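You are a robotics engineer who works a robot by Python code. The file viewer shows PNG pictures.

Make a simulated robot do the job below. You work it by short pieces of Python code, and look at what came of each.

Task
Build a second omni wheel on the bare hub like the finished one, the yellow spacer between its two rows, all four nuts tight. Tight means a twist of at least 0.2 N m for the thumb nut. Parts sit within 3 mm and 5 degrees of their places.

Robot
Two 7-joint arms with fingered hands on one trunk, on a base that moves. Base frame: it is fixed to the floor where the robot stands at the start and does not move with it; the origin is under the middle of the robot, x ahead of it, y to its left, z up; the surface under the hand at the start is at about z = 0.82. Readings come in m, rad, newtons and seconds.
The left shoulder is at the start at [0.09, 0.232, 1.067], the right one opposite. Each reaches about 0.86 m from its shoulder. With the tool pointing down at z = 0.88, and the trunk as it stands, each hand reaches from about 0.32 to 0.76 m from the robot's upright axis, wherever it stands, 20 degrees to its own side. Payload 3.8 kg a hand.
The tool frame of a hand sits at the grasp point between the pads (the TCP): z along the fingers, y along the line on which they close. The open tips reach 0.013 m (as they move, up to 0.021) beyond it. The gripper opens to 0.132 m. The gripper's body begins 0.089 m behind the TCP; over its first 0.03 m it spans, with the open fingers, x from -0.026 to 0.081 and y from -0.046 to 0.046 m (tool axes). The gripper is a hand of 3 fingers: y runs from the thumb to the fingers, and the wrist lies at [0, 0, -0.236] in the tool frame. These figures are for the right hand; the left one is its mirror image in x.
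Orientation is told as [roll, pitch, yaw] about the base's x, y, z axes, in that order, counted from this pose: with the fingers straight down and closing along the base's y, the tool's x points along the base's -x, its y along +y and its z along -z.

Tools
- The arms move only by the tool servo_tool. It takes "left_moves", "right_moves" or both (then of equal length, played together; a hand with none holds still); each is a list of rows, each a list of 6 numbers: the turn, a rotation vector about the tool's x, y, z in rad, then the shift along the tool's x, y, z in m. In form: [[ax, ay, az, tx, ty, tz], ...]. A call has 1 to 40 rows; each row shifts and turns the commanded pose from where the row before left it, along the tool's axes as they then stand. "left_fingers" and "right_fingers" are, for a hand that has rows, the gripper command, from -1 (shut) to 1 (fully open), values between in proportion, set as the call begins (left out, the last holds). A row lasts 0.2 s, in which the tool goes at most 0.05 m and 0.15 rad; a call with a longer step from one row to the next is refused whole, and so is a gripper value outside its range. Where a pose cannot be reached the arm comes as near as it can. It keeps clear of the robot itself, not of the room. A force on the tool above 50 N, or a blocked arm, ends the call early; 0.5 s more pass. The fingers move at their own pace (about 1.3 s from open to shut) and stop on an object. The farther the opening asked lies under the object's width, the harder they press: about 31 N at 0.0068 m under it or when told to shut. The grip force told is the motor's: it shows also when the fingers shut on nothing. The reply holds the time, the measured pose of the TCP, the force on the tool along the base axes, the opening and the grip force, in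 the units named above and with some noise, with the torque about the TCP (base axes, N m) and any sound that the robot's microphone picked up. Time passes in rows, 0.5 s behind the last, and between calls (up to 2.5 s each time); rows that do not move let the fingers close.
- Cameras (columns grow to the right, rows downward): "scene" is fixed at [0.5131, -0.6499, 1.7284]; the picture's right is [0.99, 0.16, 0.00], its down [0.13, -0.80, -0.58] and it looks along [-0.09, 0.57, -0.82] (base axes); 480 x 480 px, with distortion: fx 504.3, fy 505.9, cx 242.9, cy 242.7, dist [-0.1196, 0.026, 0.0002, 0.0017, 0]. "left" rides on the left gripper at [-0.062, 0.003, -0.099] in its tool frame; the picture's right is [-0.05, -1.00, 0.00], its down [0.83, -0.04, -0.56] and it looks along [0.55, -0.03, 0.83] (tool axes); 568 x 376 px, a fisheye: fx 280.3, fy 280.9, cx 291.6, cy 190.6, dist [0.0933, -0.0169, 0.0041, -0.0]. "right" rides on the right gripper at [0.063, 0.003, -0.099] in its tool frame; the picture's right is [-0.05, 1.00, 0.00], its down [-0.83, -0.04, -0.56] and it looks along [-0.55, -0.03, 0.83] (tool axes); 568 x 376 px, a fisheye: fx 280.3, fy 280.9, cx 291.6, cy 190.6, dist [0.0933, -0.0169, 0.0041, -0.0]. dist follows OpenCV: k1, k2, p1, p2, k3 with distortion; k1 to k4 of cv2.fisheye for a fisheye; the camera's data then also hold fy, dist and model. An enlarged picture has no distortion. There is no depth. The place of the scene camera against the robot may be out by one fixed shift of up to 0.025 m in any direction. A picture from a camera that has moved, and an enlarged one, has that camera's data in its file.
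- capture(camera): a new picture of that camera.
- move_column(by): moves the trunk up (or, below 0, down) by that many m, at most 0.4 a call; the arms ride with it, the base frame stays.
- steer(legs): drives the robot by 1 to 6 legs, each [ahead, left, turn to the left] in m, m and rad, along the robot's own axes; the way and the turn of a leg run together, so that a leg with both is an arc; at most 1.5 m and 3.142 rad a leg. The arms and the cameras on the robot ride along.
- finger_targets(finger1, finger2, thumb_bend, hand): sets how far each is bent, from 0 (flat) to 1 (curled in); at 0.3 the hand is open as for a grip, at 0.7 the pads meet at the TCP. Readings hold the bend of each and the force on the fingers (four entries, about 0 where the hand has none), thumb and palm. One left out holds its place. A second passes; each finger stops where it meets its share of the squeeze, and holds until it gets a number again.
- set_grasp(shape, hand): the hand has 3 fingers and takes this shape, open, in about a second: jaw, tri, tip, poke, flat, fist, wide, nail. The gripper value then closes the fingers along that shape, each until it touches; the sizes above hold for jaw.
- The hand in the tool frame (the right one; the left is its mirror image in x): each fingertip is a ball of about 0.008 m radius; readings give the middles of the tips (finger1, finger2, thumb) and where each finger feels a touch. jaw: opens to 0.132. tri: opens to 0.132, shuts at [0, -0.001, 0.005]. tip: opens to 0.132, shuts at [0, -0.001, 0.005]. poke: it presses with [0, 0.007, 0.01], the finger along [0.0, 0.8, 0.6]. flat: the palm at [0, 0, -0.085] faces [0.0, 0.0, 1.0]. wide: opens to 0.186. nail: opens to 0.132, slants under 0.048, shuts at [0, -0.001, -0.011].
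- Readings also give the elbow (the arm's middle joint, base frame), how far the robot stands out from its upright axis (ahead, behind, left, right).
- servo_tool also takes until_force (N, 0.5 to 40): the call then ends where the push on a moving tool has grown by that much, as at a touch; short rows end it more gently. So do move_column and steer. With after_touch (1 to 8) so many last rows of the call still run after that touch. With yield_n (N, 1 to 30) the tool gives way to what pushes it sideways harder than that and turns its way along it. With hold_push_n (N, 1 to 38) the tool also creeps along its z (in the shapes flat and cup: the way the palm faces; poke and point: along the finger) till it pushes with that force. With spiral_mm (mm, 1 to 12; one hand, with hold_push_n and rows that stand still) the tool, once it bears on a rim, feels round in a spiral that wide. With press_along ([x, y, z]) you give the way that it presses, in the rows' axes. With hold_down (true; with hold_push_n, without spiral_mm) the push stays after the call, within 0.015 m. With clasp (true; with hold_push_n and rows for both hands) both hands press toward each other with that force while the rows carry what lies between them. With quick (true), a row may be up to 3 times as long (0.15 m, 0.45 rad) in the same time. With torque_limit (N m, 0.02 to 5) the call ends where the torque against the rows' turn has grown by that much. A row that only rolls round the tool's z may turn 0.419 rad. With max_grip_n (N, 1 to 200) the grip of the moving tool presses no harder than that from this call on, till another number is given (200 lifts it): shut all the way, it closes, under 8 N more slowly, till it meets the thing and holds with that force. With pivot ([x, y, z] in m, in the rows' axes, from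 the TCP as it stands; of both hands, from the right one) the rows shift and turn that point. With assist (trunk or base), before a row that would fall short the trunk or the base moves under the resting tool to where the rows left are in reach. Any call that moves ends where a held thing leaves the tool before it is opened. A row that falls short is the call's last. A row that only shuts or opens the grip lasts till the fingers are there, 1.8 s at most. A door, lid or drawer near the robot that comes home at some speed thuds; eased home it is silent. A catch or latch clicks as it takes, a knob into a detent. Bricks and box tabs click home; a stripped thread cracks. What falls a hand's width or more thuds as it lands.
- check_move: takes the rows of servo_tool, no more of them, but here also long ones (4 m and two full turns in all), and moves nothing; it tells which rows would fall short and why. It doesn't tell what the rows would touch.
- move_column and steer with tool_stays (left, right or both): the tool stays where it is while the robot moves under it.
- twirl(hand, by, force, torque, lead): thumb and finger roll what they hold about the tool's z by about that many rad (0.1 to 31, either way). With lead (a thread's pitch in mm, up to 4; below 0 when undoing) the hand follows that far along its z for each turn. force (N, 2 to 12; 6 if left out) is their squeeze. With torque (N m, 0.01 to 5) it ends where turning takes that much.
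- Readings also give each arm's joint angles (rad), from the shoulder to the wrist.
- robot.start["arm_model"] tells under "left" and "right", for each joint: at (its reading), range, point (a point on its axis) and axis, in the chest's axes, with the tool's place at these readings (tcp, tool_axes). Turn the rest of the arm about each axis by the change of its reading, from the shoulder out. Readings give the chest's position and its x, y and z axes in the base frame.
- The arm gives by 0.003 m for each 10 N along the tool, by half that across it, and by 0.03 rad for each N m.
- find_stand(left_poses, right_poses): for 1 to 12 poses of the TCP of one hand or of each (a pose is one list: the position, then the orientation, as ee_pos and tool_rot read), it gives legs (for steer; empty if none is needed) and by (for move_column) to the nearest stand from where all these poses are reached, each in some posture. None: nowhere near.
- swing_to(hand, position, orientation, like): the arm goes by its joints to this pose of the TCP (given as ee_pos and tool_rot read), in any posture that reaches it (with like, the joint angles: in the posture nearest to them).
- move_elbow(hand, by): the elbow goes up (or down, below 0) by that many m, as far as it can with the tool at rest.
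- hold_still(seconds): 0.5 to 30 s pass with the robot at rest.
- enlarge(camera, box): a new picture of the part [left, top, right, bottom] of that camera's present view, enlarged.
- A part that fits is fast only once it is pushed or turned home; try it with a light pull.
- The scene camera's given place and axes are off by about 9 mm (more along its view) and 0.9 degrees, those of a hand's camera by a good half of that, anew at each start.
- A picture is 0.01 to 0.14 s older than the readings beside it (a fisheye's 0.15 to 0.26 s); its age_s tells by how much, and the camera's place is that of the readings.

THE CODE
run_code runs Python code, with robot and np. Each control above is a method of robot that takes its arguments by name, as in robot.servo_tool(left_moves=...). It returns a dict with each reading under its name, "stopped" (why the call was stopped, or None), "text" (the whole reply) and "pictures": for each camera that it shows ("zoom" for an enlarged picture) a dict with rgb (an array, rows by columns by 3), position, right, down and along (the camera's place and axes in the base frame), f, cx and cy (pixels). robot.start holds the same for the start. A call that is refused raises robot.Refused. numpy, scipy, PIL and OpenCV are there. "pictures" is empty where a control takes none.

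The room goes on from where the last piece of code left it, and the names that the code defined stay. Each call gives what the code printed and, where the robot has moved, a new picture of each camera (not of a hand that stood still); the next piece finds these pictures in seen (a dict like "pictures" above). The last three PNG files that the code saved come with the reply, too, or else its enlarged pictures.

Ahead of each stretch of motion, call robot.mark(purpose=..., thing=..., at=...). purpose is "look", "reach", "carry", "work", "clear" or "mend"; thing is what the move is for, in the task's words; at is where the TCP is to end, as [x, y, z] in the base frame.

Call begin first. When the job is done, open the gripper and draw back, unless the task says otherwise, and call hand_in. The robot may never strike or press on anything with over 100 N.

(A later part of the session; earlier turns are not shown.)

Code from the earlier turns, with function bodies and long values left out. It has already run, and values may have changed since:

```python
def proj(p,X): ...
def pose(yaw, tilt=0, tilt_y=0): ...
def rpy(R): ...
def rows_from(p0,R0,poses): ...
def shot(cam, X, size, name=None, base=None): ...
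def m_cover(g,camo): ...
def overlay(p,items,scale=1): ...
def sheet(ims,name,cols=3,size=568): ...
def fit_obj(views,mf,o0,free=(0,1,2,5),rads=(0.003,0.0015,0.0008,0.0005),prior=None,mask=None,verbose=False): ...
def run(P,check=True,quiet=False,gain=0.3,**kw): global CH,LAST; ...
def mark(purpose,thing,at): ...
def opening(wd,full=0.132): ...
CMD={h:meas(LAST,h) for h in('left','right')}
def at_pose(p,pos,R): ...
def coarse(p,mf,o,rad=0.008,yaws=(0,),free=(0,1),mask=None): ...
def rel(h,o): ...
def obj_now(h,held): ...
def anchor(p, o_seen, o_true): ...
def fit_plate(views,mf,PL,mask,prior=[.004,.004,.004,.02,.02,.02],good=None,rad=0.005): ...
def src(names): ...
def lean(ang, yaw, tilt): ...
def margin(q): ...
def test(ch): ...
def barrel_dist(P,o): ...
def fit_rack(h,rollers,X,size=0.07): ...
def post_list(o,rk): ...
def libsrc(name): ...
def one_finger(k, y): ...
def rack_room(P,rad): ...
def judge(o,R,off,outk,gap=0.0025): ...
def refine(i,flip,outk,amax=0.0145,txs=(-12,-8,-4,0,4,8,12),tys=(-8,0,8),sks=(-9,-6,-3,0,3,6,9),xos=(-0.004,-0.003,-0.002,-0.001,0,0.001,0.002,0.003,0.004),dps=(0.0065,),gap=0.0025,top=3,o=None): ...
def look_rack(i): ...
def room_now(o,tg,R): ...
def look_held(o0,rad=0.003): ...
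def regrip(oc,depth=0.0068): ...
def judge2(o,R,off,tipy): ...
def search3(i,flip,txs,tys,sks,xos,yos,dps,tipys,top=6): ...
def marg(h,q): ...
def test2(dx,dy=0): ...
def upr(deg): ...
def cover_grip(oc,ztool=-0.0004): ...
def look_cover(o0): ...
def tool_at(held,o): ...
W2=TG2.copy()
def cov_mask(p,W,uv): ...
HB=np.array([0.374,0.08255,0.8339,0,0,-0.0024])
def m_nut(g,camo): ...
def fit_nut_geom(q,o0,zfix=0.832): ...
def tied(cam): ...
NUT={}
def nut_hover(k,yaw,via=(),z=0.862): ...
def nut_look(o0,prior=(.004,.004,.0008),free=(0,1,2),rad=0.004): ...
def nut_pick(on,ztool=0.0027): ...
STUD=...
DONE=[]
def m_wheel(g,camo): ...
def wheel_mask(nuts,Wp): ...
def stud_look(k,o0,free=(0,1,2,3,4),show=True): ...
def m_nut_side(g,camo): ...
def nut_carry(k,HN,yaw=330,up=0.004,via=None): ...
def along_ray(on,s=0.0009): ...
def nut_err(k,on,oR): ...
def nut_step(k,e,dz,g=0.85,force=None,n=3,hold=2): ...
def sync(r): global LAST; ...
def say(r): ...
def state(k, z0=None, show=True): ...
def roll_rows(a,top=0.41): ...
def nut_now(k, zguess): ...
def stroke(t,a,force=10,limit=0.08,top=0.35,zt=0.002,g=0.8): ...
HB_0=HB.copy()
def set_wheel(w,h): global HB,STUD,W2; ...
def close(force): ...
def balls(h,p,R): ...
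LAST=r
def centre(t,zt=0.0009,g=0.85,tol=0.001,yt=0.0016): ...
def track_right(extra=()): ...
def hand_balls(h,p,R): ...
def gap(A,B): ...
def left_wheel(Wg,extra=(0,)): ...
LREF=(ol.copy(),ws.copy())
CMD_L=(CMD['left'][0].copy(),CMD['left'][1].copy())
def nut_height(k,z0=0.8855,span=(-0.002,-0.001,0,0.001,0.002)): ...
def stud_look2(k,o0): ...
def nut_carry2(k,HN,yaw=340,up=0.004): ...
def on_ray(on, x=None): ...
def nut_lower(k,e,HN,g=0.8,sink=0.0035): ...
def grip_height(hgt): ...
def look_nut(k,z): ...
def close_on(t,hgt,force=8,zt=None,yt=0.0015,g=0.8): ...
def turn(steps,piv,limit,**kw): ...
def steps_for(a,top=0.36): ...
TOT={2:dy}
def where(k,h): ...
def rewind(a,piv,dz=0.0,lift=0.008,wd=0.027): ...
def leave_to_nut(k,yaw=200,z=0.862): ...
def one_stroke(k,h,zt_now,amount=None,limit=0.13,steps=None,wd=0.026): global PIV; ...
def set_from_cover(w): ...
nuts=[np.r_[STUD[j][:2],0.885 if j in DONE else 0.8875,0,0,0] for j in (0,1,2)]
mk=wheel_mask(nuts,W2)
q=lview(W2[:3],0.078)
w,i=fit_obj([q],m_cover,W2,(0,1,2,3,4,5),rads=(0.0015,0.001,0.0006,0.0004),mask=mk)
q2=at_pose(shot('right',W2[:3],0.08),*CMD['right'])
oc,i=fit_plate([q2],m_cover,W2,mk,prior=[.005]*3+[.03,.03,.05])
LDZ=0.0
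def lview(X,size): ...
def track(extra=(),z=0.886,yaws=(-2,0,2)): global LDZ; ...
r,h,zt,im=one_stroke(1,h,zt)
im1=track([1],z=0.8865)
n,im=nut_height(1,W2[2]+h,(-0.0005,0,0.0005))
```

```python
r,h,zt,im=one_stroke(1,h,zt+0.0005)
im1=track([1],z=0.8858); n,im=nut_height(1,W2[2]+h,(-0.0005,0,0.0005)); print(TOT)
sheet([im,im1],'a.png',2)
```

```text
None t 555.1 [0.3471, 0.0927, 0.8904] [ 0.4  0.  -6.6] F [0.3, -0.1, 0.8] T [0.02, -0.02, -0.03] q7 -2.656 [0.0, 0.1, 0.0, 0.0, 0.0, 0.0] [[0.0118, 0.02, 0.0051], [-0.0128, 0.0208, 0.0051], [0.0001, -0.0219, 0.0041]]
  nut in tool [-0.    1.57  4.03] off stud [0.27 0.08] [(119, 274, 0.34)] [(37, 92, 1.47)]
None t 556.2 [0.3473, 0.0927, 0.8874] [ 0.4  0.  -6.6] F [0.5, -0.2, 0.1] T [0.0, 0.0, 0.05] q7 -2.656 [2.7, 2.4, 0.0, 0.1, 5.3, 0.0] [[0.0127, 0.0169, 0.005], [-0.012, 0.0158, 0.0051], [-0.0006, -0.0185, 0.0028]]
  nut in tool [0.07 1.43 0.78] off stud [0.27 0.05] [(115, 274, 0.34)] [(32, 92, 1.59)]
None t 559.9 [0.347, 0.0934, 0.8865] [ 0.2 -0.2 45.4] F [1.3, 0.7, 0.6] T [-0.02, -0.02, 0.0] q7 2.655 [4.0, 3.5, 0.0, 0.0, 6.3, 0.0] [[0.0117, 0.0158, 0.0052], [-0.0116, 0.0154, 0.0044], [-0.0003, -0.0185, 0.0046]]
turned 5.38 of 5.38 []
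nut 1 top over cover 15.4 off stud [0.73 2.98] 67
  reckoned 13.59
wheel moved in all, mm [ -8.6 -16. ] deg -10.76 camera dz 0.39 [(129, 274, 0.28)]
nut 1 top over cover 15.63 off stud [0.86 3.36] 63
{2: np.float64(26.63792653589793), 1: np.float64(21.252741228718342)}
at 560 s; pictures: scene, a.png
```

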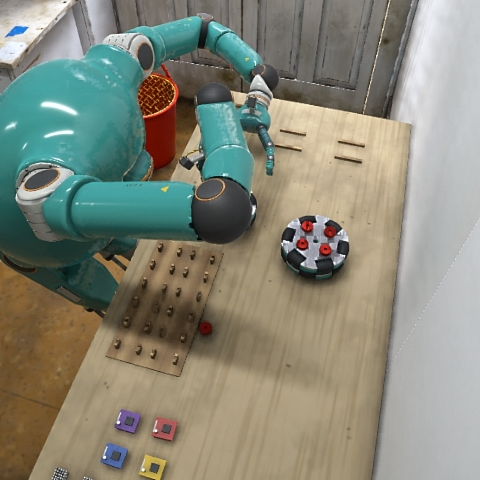

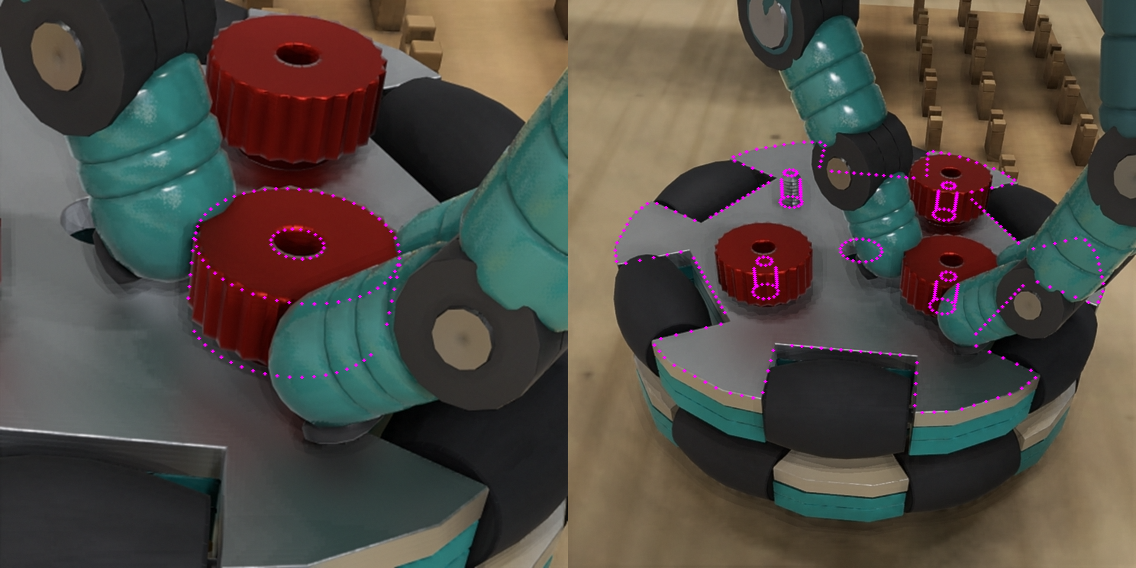

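```python
r,h,zt,im=one_stroke(1,h,zt-0.0005,limit=0.10,steps=[0.22]+[0.36]*8+[0.3,0.22]+[0.145]*12+[0])
im1=track([1],z=0.885); n,im=nut_height(1,W2[2]+h,(-0.0005,0,0.0005)); print(TOT)
sheet([im,im1],'a.png',2)
```

```text
None t 564.6 [0.3469, 0.0928, 0.8891] [ 0.3  0.1 -6.8] F [0.3, 0.0, 0.2] T [0.02, 0.01, 0.01] q7 -2.655 [0.0, 0.0, 0.0, 0.1, 0.0, 0.0] [[0.0115, 0.0206, 0.0043], [-0.0122, 0.0204, 0.005], [-0.0002, -0.0222, 0.0041]]
  nut in tool [0.04 1.39 3.45] off stud [0.27 0.11] [(122, 274, 0.38)] [(32, 92, 1.63)]
None t 566.0 [0.3461, 0.0914, 0.8888] [ 0.3  0.1 -6.8] F [-0.4, -0.1, -0.3] T [-0.03, 0.02, 0.04] q7 -2.653 [3.1, 2.9, 0.0, 0.1, 7.2, 0.0] [[0.012, 0.0169, 0.0059], [-0.0124, 0.0159, 0.005], [-0.0003, -0.0163, 0.004]]
  nut in tool [-0.09  2.15  1.94] off stud [0.31 0.12] [(113, 274, 0.33)] [(32, 92, 1.15)]
None t 571.1 [0.3484, 0.0925, 0.8881] [-0.1 -0.4 46.4] F [-0.7, -1.6, 0.5] T [-0.05, -0.03, 0.05] q7 2.653 [4.3, 2.9, 0.1, 0.0, 5.8, 0.0] [[0.0124, 0.0161, 0.0049], [-0.0124, 0.0159, 0.005], [-0.0003, -0.0163, 0.004]]
turned 5.36 of 5.36 []
nut 1 top over cover 12.72 off stud [-0.04  0.01] 54
  reckoned 12.74
wheel moved in all, mm [ -8.5 -16. ] deg -10.8 camera dz 0.45 [(131, 274, 0.32)]
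nut 1 top over cover 13.0 off stud [-0.17 -0.01] 56
{2: np.float64(26.63792653589793), 1: np.float64(26.607926535897928)}
at 571 s; pictures: scene, a.png
```

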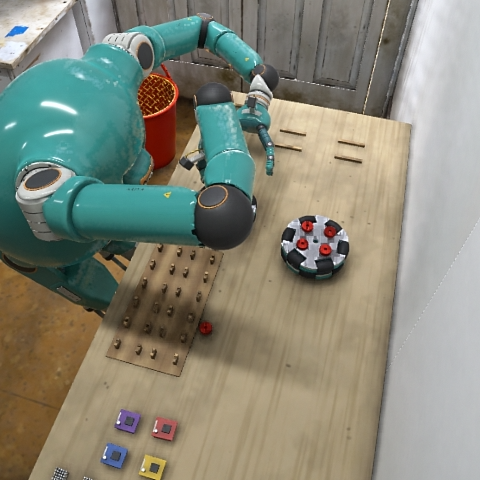

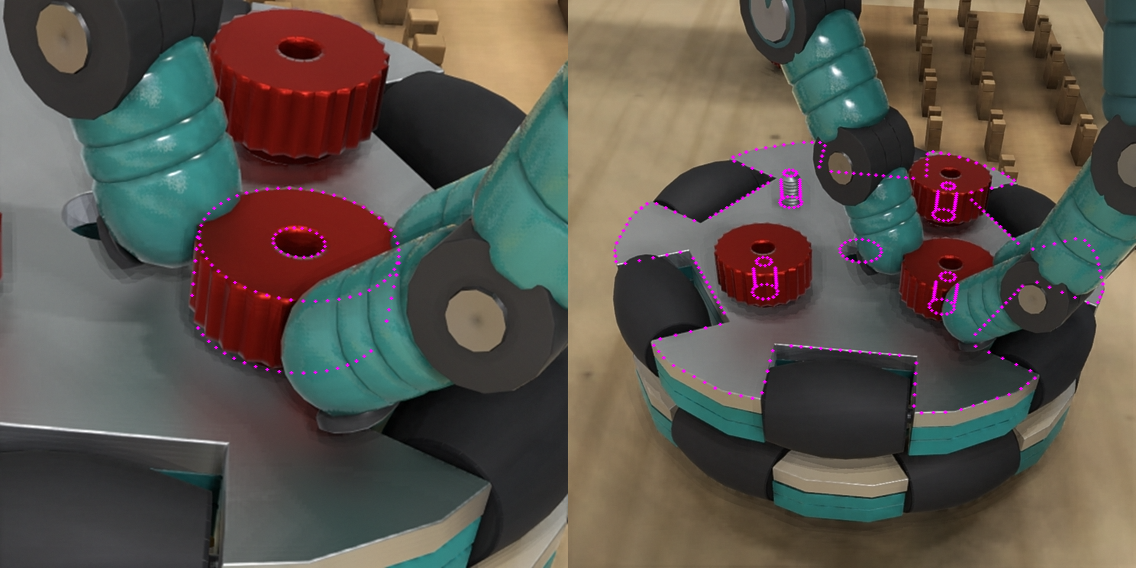

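```python
DONE.append(1)
q=lview(NUT[0][:3],0.05)
qs=shot('scene',NUT[0][:3],0.07)
from PIL import Image
def dots(q,P,col=(255,0,255)):
    im=np.ascontiguousarray(q['rgb']).copy()
    import cv2
    for u in proj(q,np.array(P)): cv2.circle(im,(int(round(u[0])),int(round(u[1]))),1,col,-1)
    return im
grid=[[x,y,0.82] for x in np.arange(0.32,0.421,0.01) for y in np.arange(-0.27,-0.169,0.01)]
sheet([overlay(q,[(m_nut,NUT[0])]),dots(q,grid),overlay(qs,[(m_nut,NUT[0])]),dots(qs,grid)],'a.png',2)
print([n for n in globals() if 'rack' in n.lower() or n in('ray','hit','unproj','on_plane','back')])
```

```text
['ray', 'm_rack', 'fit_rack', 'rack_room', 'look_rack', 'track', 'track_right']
at 571 s; pictures: a.png
```

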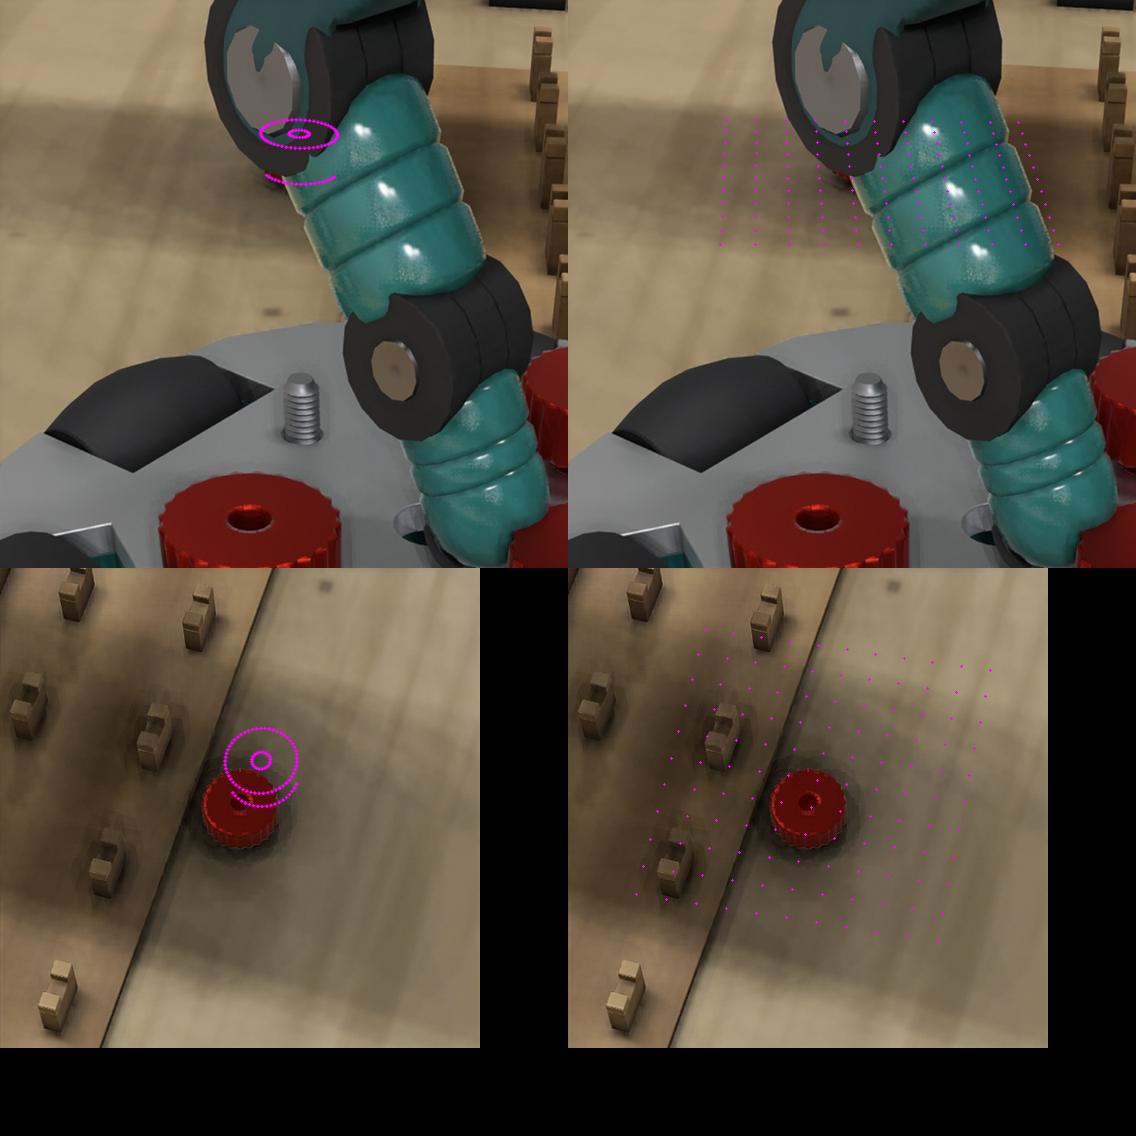

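```python
on,im=leave_to_nut(0,190)
print(on)
sheet([im,track(),overlay(at_pose(shot('right',on[:3],0.05),*CMD['right']),[])],'a.png',3)
```

```text
right t=576.9 stop=None pos=[ 0.3738 -0.2165  0.8612] rot=[  -0.3   -0.1 -170.1] F=[0.7, 0.2, -0.6] T=[0.01, 0.0, 0.04] w=0.0298 grip=0.1
   q=[1.691, 1.85, -1.11, 2.395, -1.353, 1.419, -0.764] tips=[[0.0118, 0.0231, 0.0062], [-0.0124, 0.0225, 0.0046], [0.0001, -0.0248, 0.0049]] ff=[0.0, 0.1, 0.0, 0.0, 0.0, 0.0]
   right joints allow a turn about the tool's z of: [3.665, -2.094]
   rows 24 err mm [-0.3  0.  -0.8] deg [ 0.27  0.11 -0.05]
nut [ 374.36 -218.36  833.72] [0. 0.] [(48, 92, 0.96)] in tool [ 0.07  1.92 28.04]
[ 0.3744 -0.2184  0.8337  0.      0.      0.    ]
wheel moved in all, mm [ -8.7 -15.8] deg -10.83 camera dz 0.2 [(193, 274, 0.24)]
at 577 s; pictures: scene, right, a.png
```

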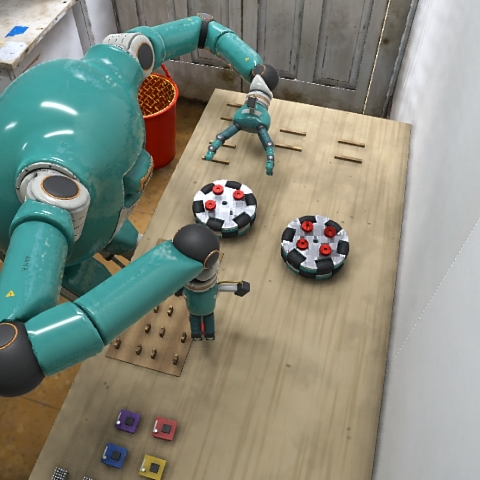

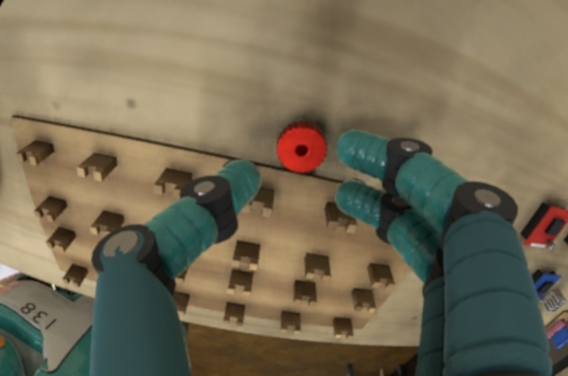

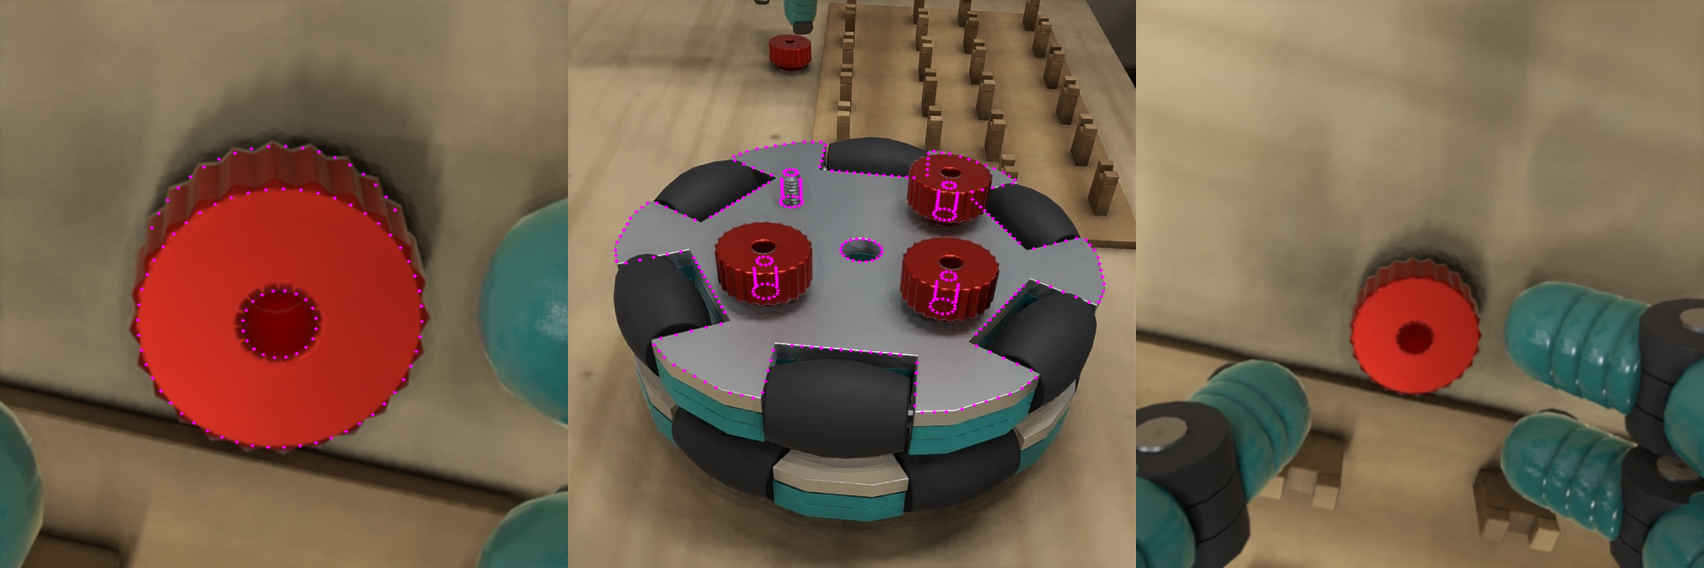

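```python
on2,im=nut_pick(on,ztool=0.0020)
HN=rel('right',on_ray(on2)); print(np.round(HN[0]*1000,2),np.round(np.degrees(on2[3:]),1))
sheet([im],'a.png',1)
p,R=CMD['right']
for yaw in (340,350):
    Rg=pose(yaw); tg=STUD[3]+[0,0,0.017]
    c=robot.check_move(right_moves=rows_from(p,R,[(p+[0,0,0.035],R),(np.r_[p[:2]*0.55+tg[:2]*0.45,0.917],pose(277)),(tg+[0,0,0.02],Rg),(tg,Rg)])); print(c['text'][:300])
```

```text
None [0.3733, -0.2156, 0.8374] [-0.1, 0.3, -0.4]
width 0.0177 [3.3, 2.5, 0.0, 0.0, 5.8, 0.0] [-0.6, -0.3, 0.2] [[0.0123, 0.0165, 0.0045], [-0.0123, 0.0165, 0.0054], [-0.0003, -0.0167, 0.0041]]
nut [ 372.93 -218.67  834.65] [ 1.4  -0.11] [(32, 92, 1.16)] in tool [-1.17  2.51  1.95]
[-1.    2.51  1.68] [ 1.4 -0.1  0. ]
every row is in reach
right fingertips at the last pose, as now bent (base frame): [[0.378, 0.058, 0.891], [0.4, 0.051, 0.891], [0.378, 0.023, 0.892]]
every row is in reach
right fingertips at the last pose, as now bent (base frame): [[0.374, 0.057, 0.891], [0.398, 0.054, 0.891], [0.38, 0.022, 0.892]]
at 580 s; pictures: scene, right, a.png
```

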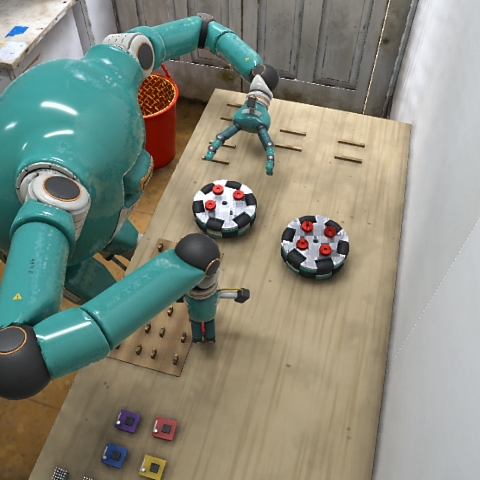

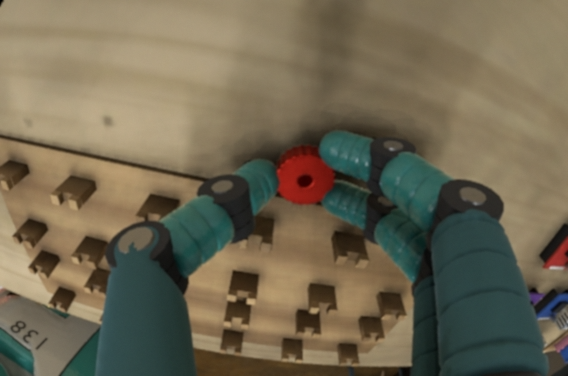

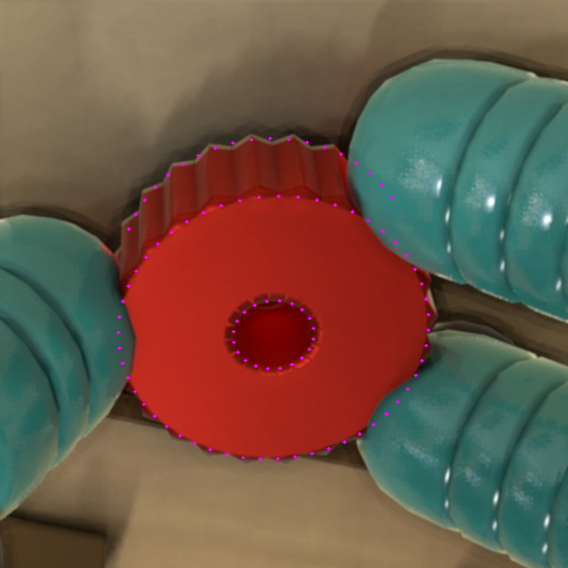

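```python
on,e=nut_carry2(3,HN,349)
print(LAST['right_joint angles'])
```

```text
right t=585.3 stop=None pos=[0.3825 0.0362 0.8974] rot=[ -0.2   0.1 -11.1] F=[-0.1, -0.2, 0.4] T=[0.0, 0.02, -0.01] w=0.0174 grip=5.9
   q=[1.97, 0.878, -1.047, 2.183, -1.393, 1.742, -2.759] tips=[[0.0123, 0.0165, 0.0045], [-0.0123, 0.0165, 0.0054], [-0.0003, -0.0167, 0.0041]] ff=[3.3, 2.6, 0.1, 0.0, 5.1, 0.1]
   right joints allow a turn about the tool's z of: [5.934, -0.175]
   rows 25 err mm [-0.4 -0.1 -2.6] deg [-0.21  0.1  -0.12]
nut [384.31  38.49 897.34] [1.3  0.93] [(22, 92, 1.44)] in tool [-1.08  2.47  1.86]
wheel [ 0.89 -2.11  2.4 ] [-0.12  0.2   0.02] [(132, 394, 0.33)] | nut foot - stud tip [-1.07  1.95  0.76] tilt [1.11 0.78] in tool [-0.93  2.47  1.63]
   left camera [-1.01  1.95  0.42] [(8, 104, 0.29)]
[1.97, 0.878, -1.047, 2.183, -1.393, 1.742, -2.759]
at 585 s; pictures: scene, right, a.png
```

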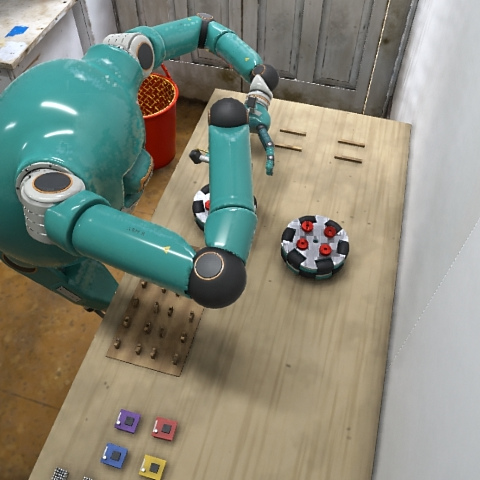

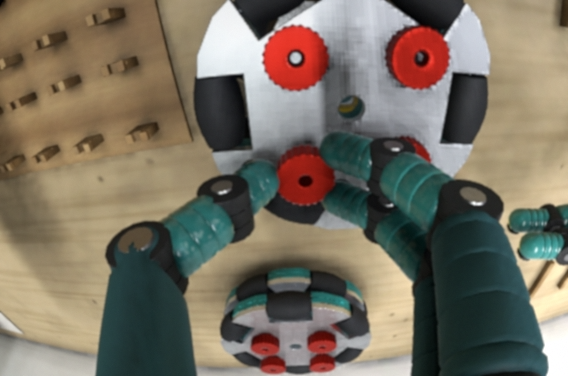

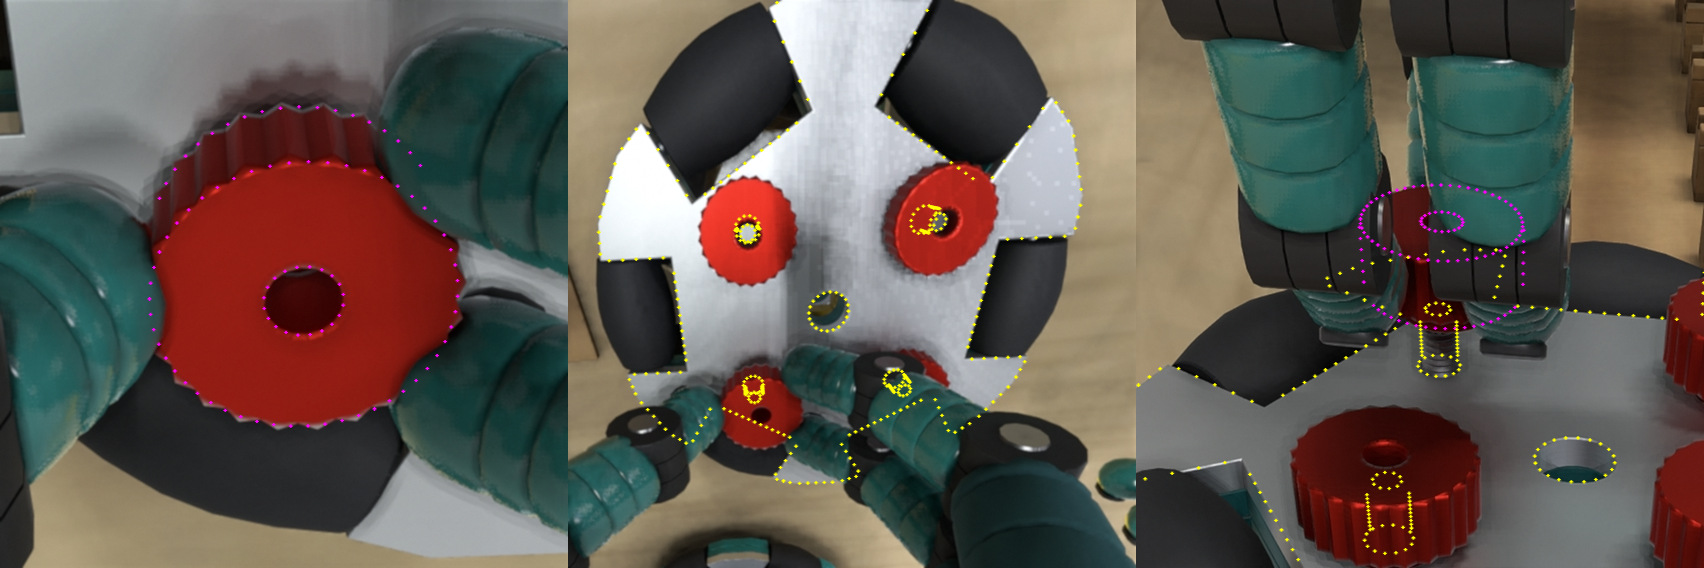

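```python
p,R=CMD['right']; dz=e[2]+0.0048; tg=p+np.r_[-0.85*e[:2],-dz]; mark('carry','thumb nut',tg)
ps=[(tg+[0,0,dz*s],R) for s in(1.0,0.95,0.8,0.62,0.44,0.27,0.12,0,0,0)]
r=run({'right':ps},gain=0,quiet=True,until_force=2.5); say(r); print(r['right_mean force'])
on,e=stud_look2(3,obj_now('right',HN))
```

```text
None t 587.5 [0.3826, 0.035, 0.8926] [ -0.1   0.1 -11.1] F [0.6, 0.1, 0.2] T [-0.02, -0.01, 0.04] q7 -2.765 [1.4, 1.7, 0.0, 0.0, 2.7, 0.0] [[0.0116, 0.0127, 0.0044], [-0.0118, 0.0158, 0.0039], [0.0002, -0.0134, 0.0023]]
[0.16, 0.06, -0.14]
nut [385.65  37.13 892.21] [2.16 0.7 ] [(27, 92, 1.06)] in tool [-1.45  2.84  1.43]
wheel [ 0.91 -1.52  1.48] [-0.09  0.28  0.09] [(129, 394, 0.39)] | nut foot - stud tip [ 0.12 -0.02 -3.34] tilt [1.9  0.56] in tool [-1.21  2.84  1.06]
   left camera [-1.87 -0.02 -3.83] [(5, 104, 0.99)]
at 588 s; pictures: scene, right, a.png
```

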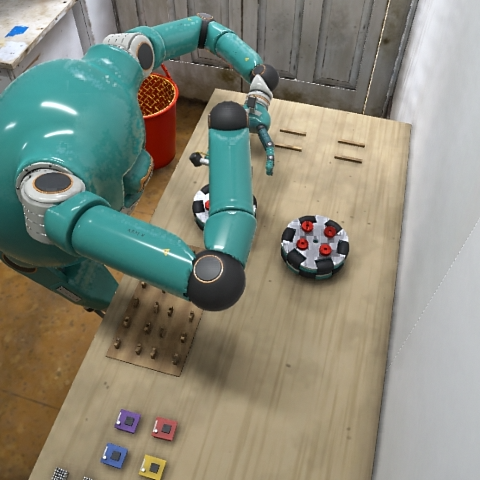

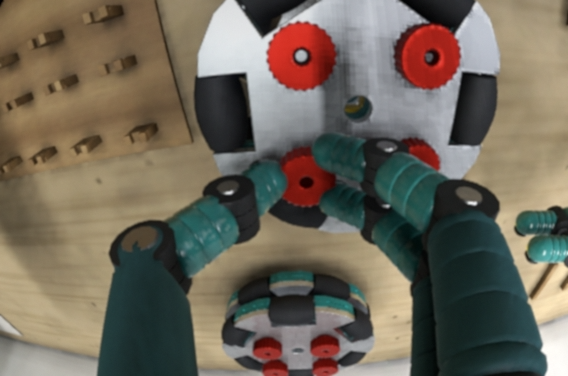

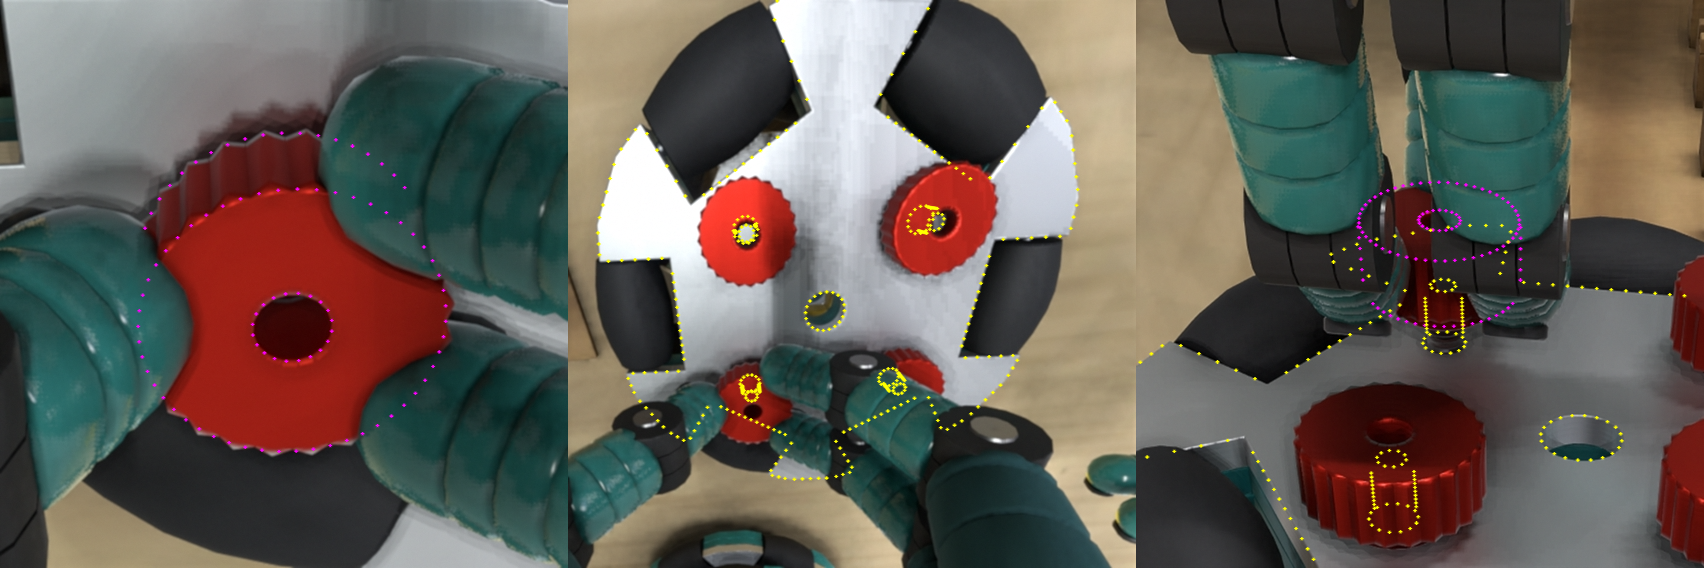

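```python
mark('work','thumb nut',CMD['right'][0])
r=robot.servo_tool(right_moves=[[0]*6]*3,right_fingers=opening(0.027)); sync(r); say(r)
t,hgt,ims=nut_now(3,W2[2]+0.0172)
sheet(ims+[track([3],z=0.889)],'a.png',3)
```

```text
None t 589.1 [0.3826, 0.035, 0.8927] [ -0.1   0.1 -11.1] F [-0.5, -0.9, -0.8] T [-0.01, 0.03, -0.02] q7 -2.765 [0.0, 0.1, 0.1, 0.0, 0.1, 0.0] [[0.0115, 0.0213, 0.0046], [-0.0118, 0.0216, 0.0051], [-0.0004, -0.0228, 0.0044]]
nut in tool [-1.06  2.96  2.19] top over cover 17.87 off stud [-0.08  0.17] 85 cover yaw 0.07 [(134, 274, 0.41)]
wheel moved in all, mm [ -8.6 -15.7] deg -10.86 camera dz 0.21 [(146, 274, 0.23)]
at 589 s; pictures: scene, right, a.png
```

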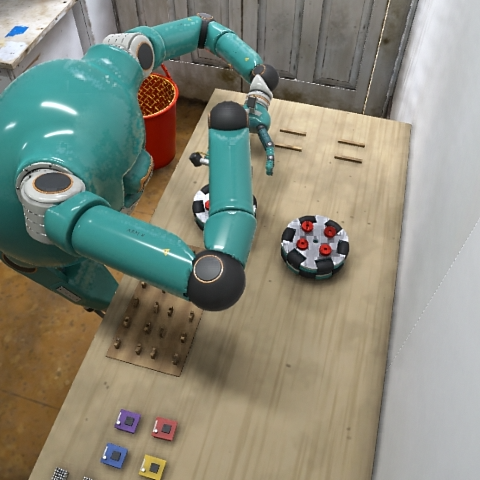

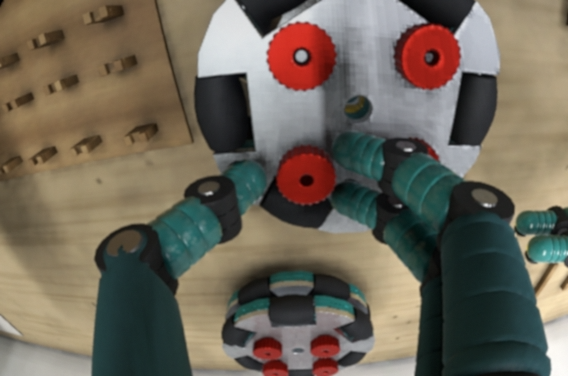

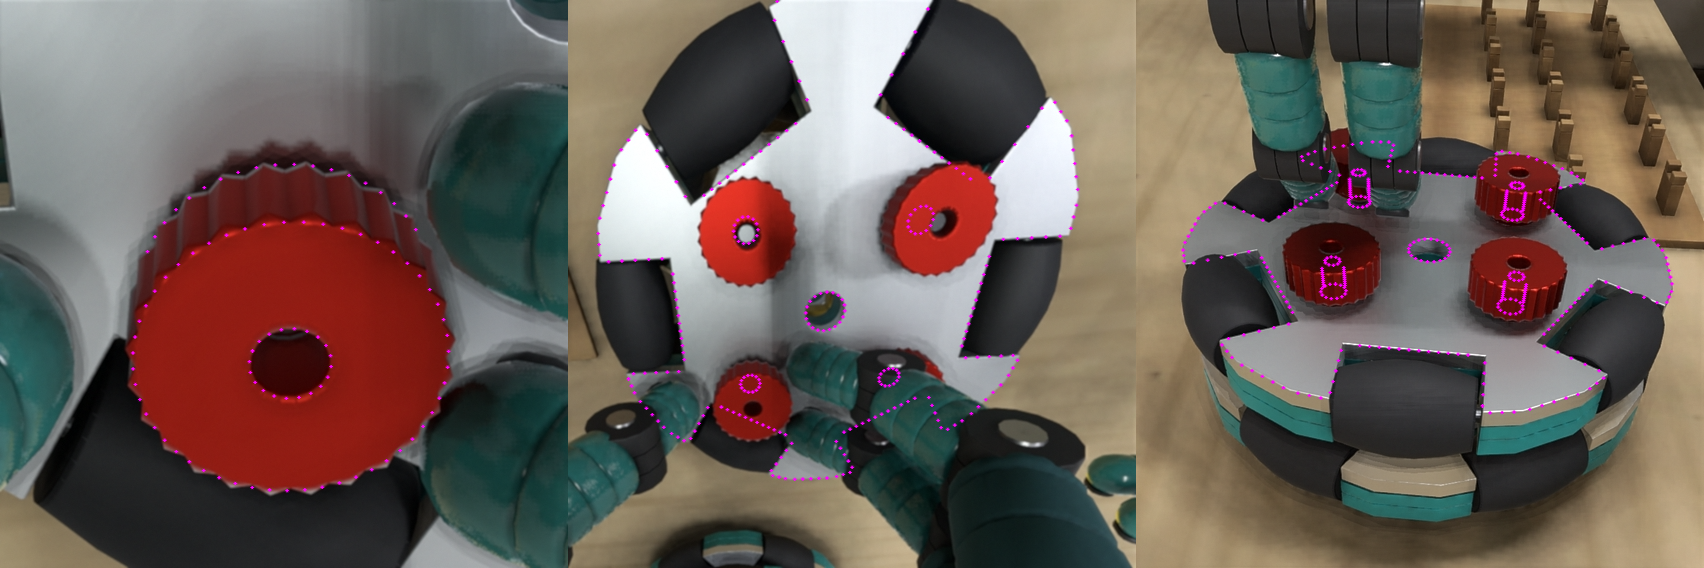

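```python
say(LAST); print(DONE,TOT,t,hgt)
c=robot.capture(camera='right'); print(c['text'][:900])
```

```text
None t 589.1 [0.3826, 0.035, 0.8927] [ -0.1   0.1 -11.1] F [-0.5, -0.9, -0.8] T [-0.01, 0.03, -0.02] q7 -2.765 [0.0, 0.1, 0.1, 0.0, 0.1, 0.0] [[0.0115, 0.0213, 0.0046], [-0.0118, 0.0216, 0.0051], [-0.0004, -0.0228, 0.0044]]
[0, 2, 1] {2: np.float64(26.63792653589793), 1: np.float64(26.607926535897928)} [-0.0011  0.003   0.0022] 0.017869357168784128
taken
at 589 s; pictures: none, as the robot has not moved
```

```python
close_on(t+[0.0003,0,0.0004],0.017,8,zt=0.0010)
t=where(3,0.017); PIV=[np.clip(t[0]+0.0005,-0.001,0.001),t[1]]
r,dy=turn([0,0]+steps_for(2.72-LAST['right_joint angles'][6],0.32)+[0],PIV,0.13,hold_push_n=1.5); TOT[3]=dy
im1=track([3],z=0.888)
n,im=nut_height(3,W2[2]+0.0161,(-0.001,0,0.001))
sheet([im,im1],'a.png',2)
```

```text
None t 590.2 [0.3835, 0.0353, 0.8908] [ -0.2   0.1 -11.1] F [0.4, -0.7, -0.3] T [-0.01, 0.0, -0.04] q7 -2.765 [2.4, 2.6, 0.0, 0.0, 5.8, 0.0] [[0.012, 0.0159, 0.0049], [-0.0114, 0.0166, 0.0048], [0.0004, -0.0167, 0.0037]]
  nut in tool [-0.99  2.04  1.32] off stud [0.29 0.  ] [(125, 274, 0.45)] [(14, 92, 1.56)]
None t 594.6 [0.3852, 0.0357, 0.8888] [-0.1 -0.1 34.7] F [0.1, -2.9, 1.2] T [0.01, -0.02, 0.02] q7 2.683 [4.2, 3.2, 0.0, 0.1, 8.3, 0.0] [[0.012, 0.0159, 0.0049], [-0.0114, 0.0166, 0.0048], [0.0004, -0.0167, 0.0037]]
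turned 5.48 of 5.48 []
wheel moved in all, mm [ -8.6 -15.6] deg -10.85 camera dz 0.21 [(145, 274, 0.21)]
nut 3 top over cover 16.24 off stud [-0.08 -0.  ] 22
at 595 s; pictures: scene, right, a.png
```

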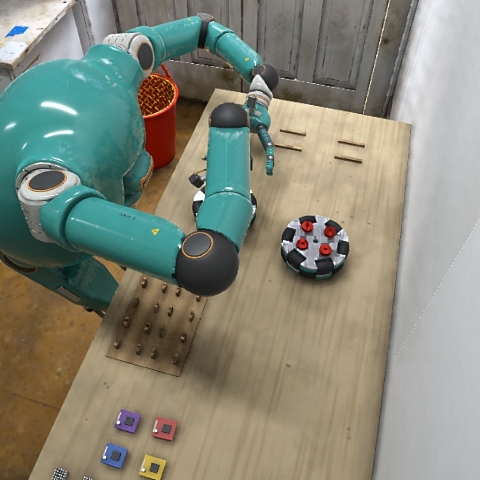

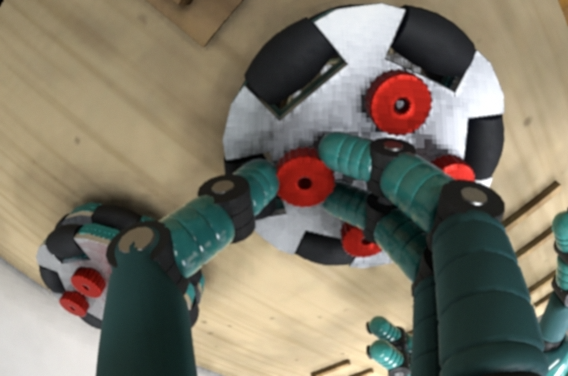

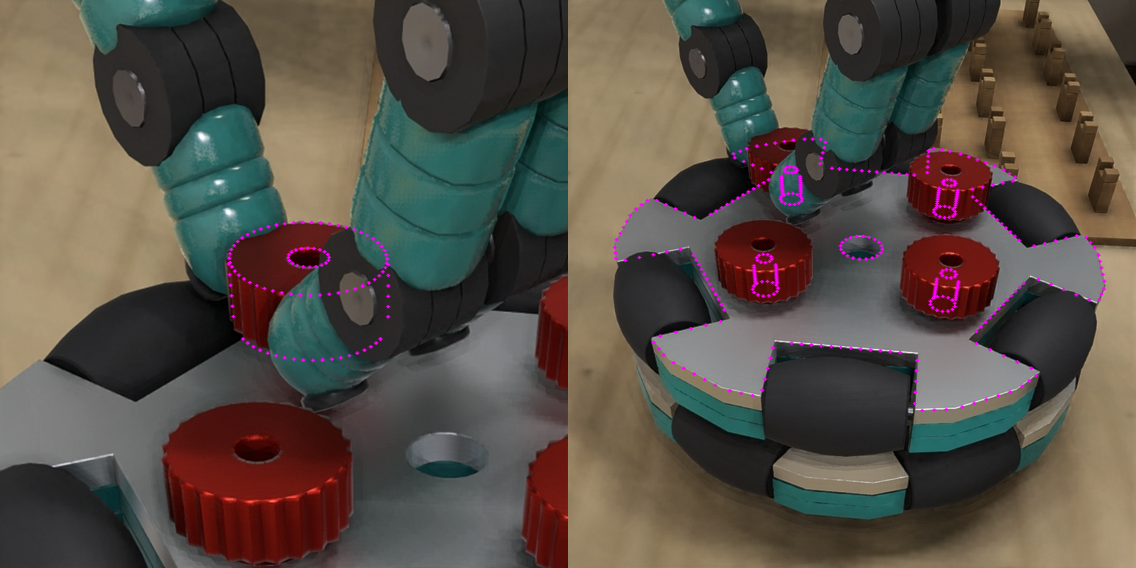

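```python
h=0.01612; zt=0.0010
ims=[]
for i in range(2):
    r,h,zt,im=one_stroke(3,h,zt)
    if r['stopped']: break
    im1=track([3],z=W2[2]+h)
n,im=nut_height(3,W2[2]+h,(-0.0005,0,0.0005)); print(TOT,h,zt)
sheet([im,im1],'a.png',2)
```

```text
None t 599.3 [0.3831, 0.0358, 0.8902] [ -0.1   0.2 -15.5] F [0.4, -0.3, 0.2] T [0.0, 0.02, -0.01] q7 -2.69 [0.0, 0.0, 0.0, 0.0, 0.1, 0.0] [[0.0123, 0.02, 0.0053], [-0.0118, 0.0212, 0.0048], [0.0, -0.0224, 0.0043]]
  nut in tool [-0.7   1.6   0.96] off stud [ 0.2  -0.02] [(128, 274, 0.36)] [(26, 92, 1.37)]
None t 600.7 [0.3832, 0.0354, 0.8901] [ -0.1   0.2 -15.5] F [-0.1, -1.5, -0.9] T [-0.01, 0.03, 0.01] q7 -2.69 [2.6, 3.2, 0.0, 0.0, 7.3, 0.0] [[0.0109, 0.0153, 0.0048], [-0.0119, 0.0164, 0.0055], [0.0001, -0.0175, 0.0039]]
  nut in tool [-0.82  2.23  0.56] off stud [0.33 0.06] [(127, 274, 0.41)] [(24, 92, 1.43)]
None t 604.6 [0.3846, 0.036, 0.889] [ 0.   0.2 34.2] F [0.4, -2.9, 0.0] T [-0.02, -0.04, -0.01] q7 2.66 [2.5, 2.7, 0.1, 0.0, 5.8, 0.0] [[0.0109, 0.0153, 0.0048], [-0.0119, 0.0164, 0.0055], [-0.0002, -0.0171, 0.0057]]
turned 5.42 of 5.41 []
nut 3 top over cover 14.84 off stud [0.05 0.  ] 21
  reckoned 15.26
wheel moved in all, mm [ -8.9 -15.5] deg -10.99 camera dz 0.2 [(147, 274, 0.23)]
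None t 609.3 [0.3845, 0.0357, 0.8903] [ -0.3   0.1 -17.4] F [0.2, 1.0, -0.2] T [0.0, 0.0, -0.02] q7 -2.651 [0.0, 0.1, 0.0, 0.0, 0.0, 0.1] [[0.0121, 0.0209, 0.0052], [-0.0123, 0.0211, 0.0053], [0.0002, -0.0231, 0.0037]]
  nut in tool [-0.84  1.35  2.78] off stud [ 0.21 -0.16] [(122, 274, 0.37)] [(34, 92, 1.46)]
None t 610.4 [0.3849, 0.0357, 0.8871] [ -0.2   0.2 -17.5] F [0.9, 0.5, -1.1] T [0.01, -0.03, -0.02] q7 -2.651 [1.9, 2.2, 0.0, 0.1, 3.0, 0.0] [[0.0118, 0.0172, 0.0054], [-0.0126, 0.0171, 0.0044], [-0.0002, -0.0179, 0.003]]
  nut in tool [-0.33  1.97  0.76] off stud [ 0.15 -0.07] [(112, 274, 0.37)] [(30, 92, 1.35)]
None t 614.4 [0.3843, 0.0363, 0.8875] [ 0.   0.5 35. ] F [0.5, 0.1, -0.3] T [0.01, 0.01, 0.03] q7 2.66 [3.2, 2.3, 0.0, 0.1, 4.2, 0.1] [[0.0119, 0.0156, 0.005], [-0.0119, 0.0164, 0.0057], [0.0005, -0.0185, 0.0046]]
turned 5.37 of 5.37 []
nut 3 top over cover 14.55 off stud [-0.08 -0.  ] 29
  reckoned 14.4
wheel moved in all, mm [ -8.9 -15.7] deg -11.03 camera dz 0.2 [(142, 274, 0.2)]
nut 3 top over cover 14.48 off stud [-0.09 -0.  ] 28
{2: np.float64(26.63792653589793), 1: np.float64(26.607926535897928), 3: np.float64(16.267555921538758)} 0.014403773263532848 0.0012725802776618294
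at 614 s; pictures: scene, a.png
```

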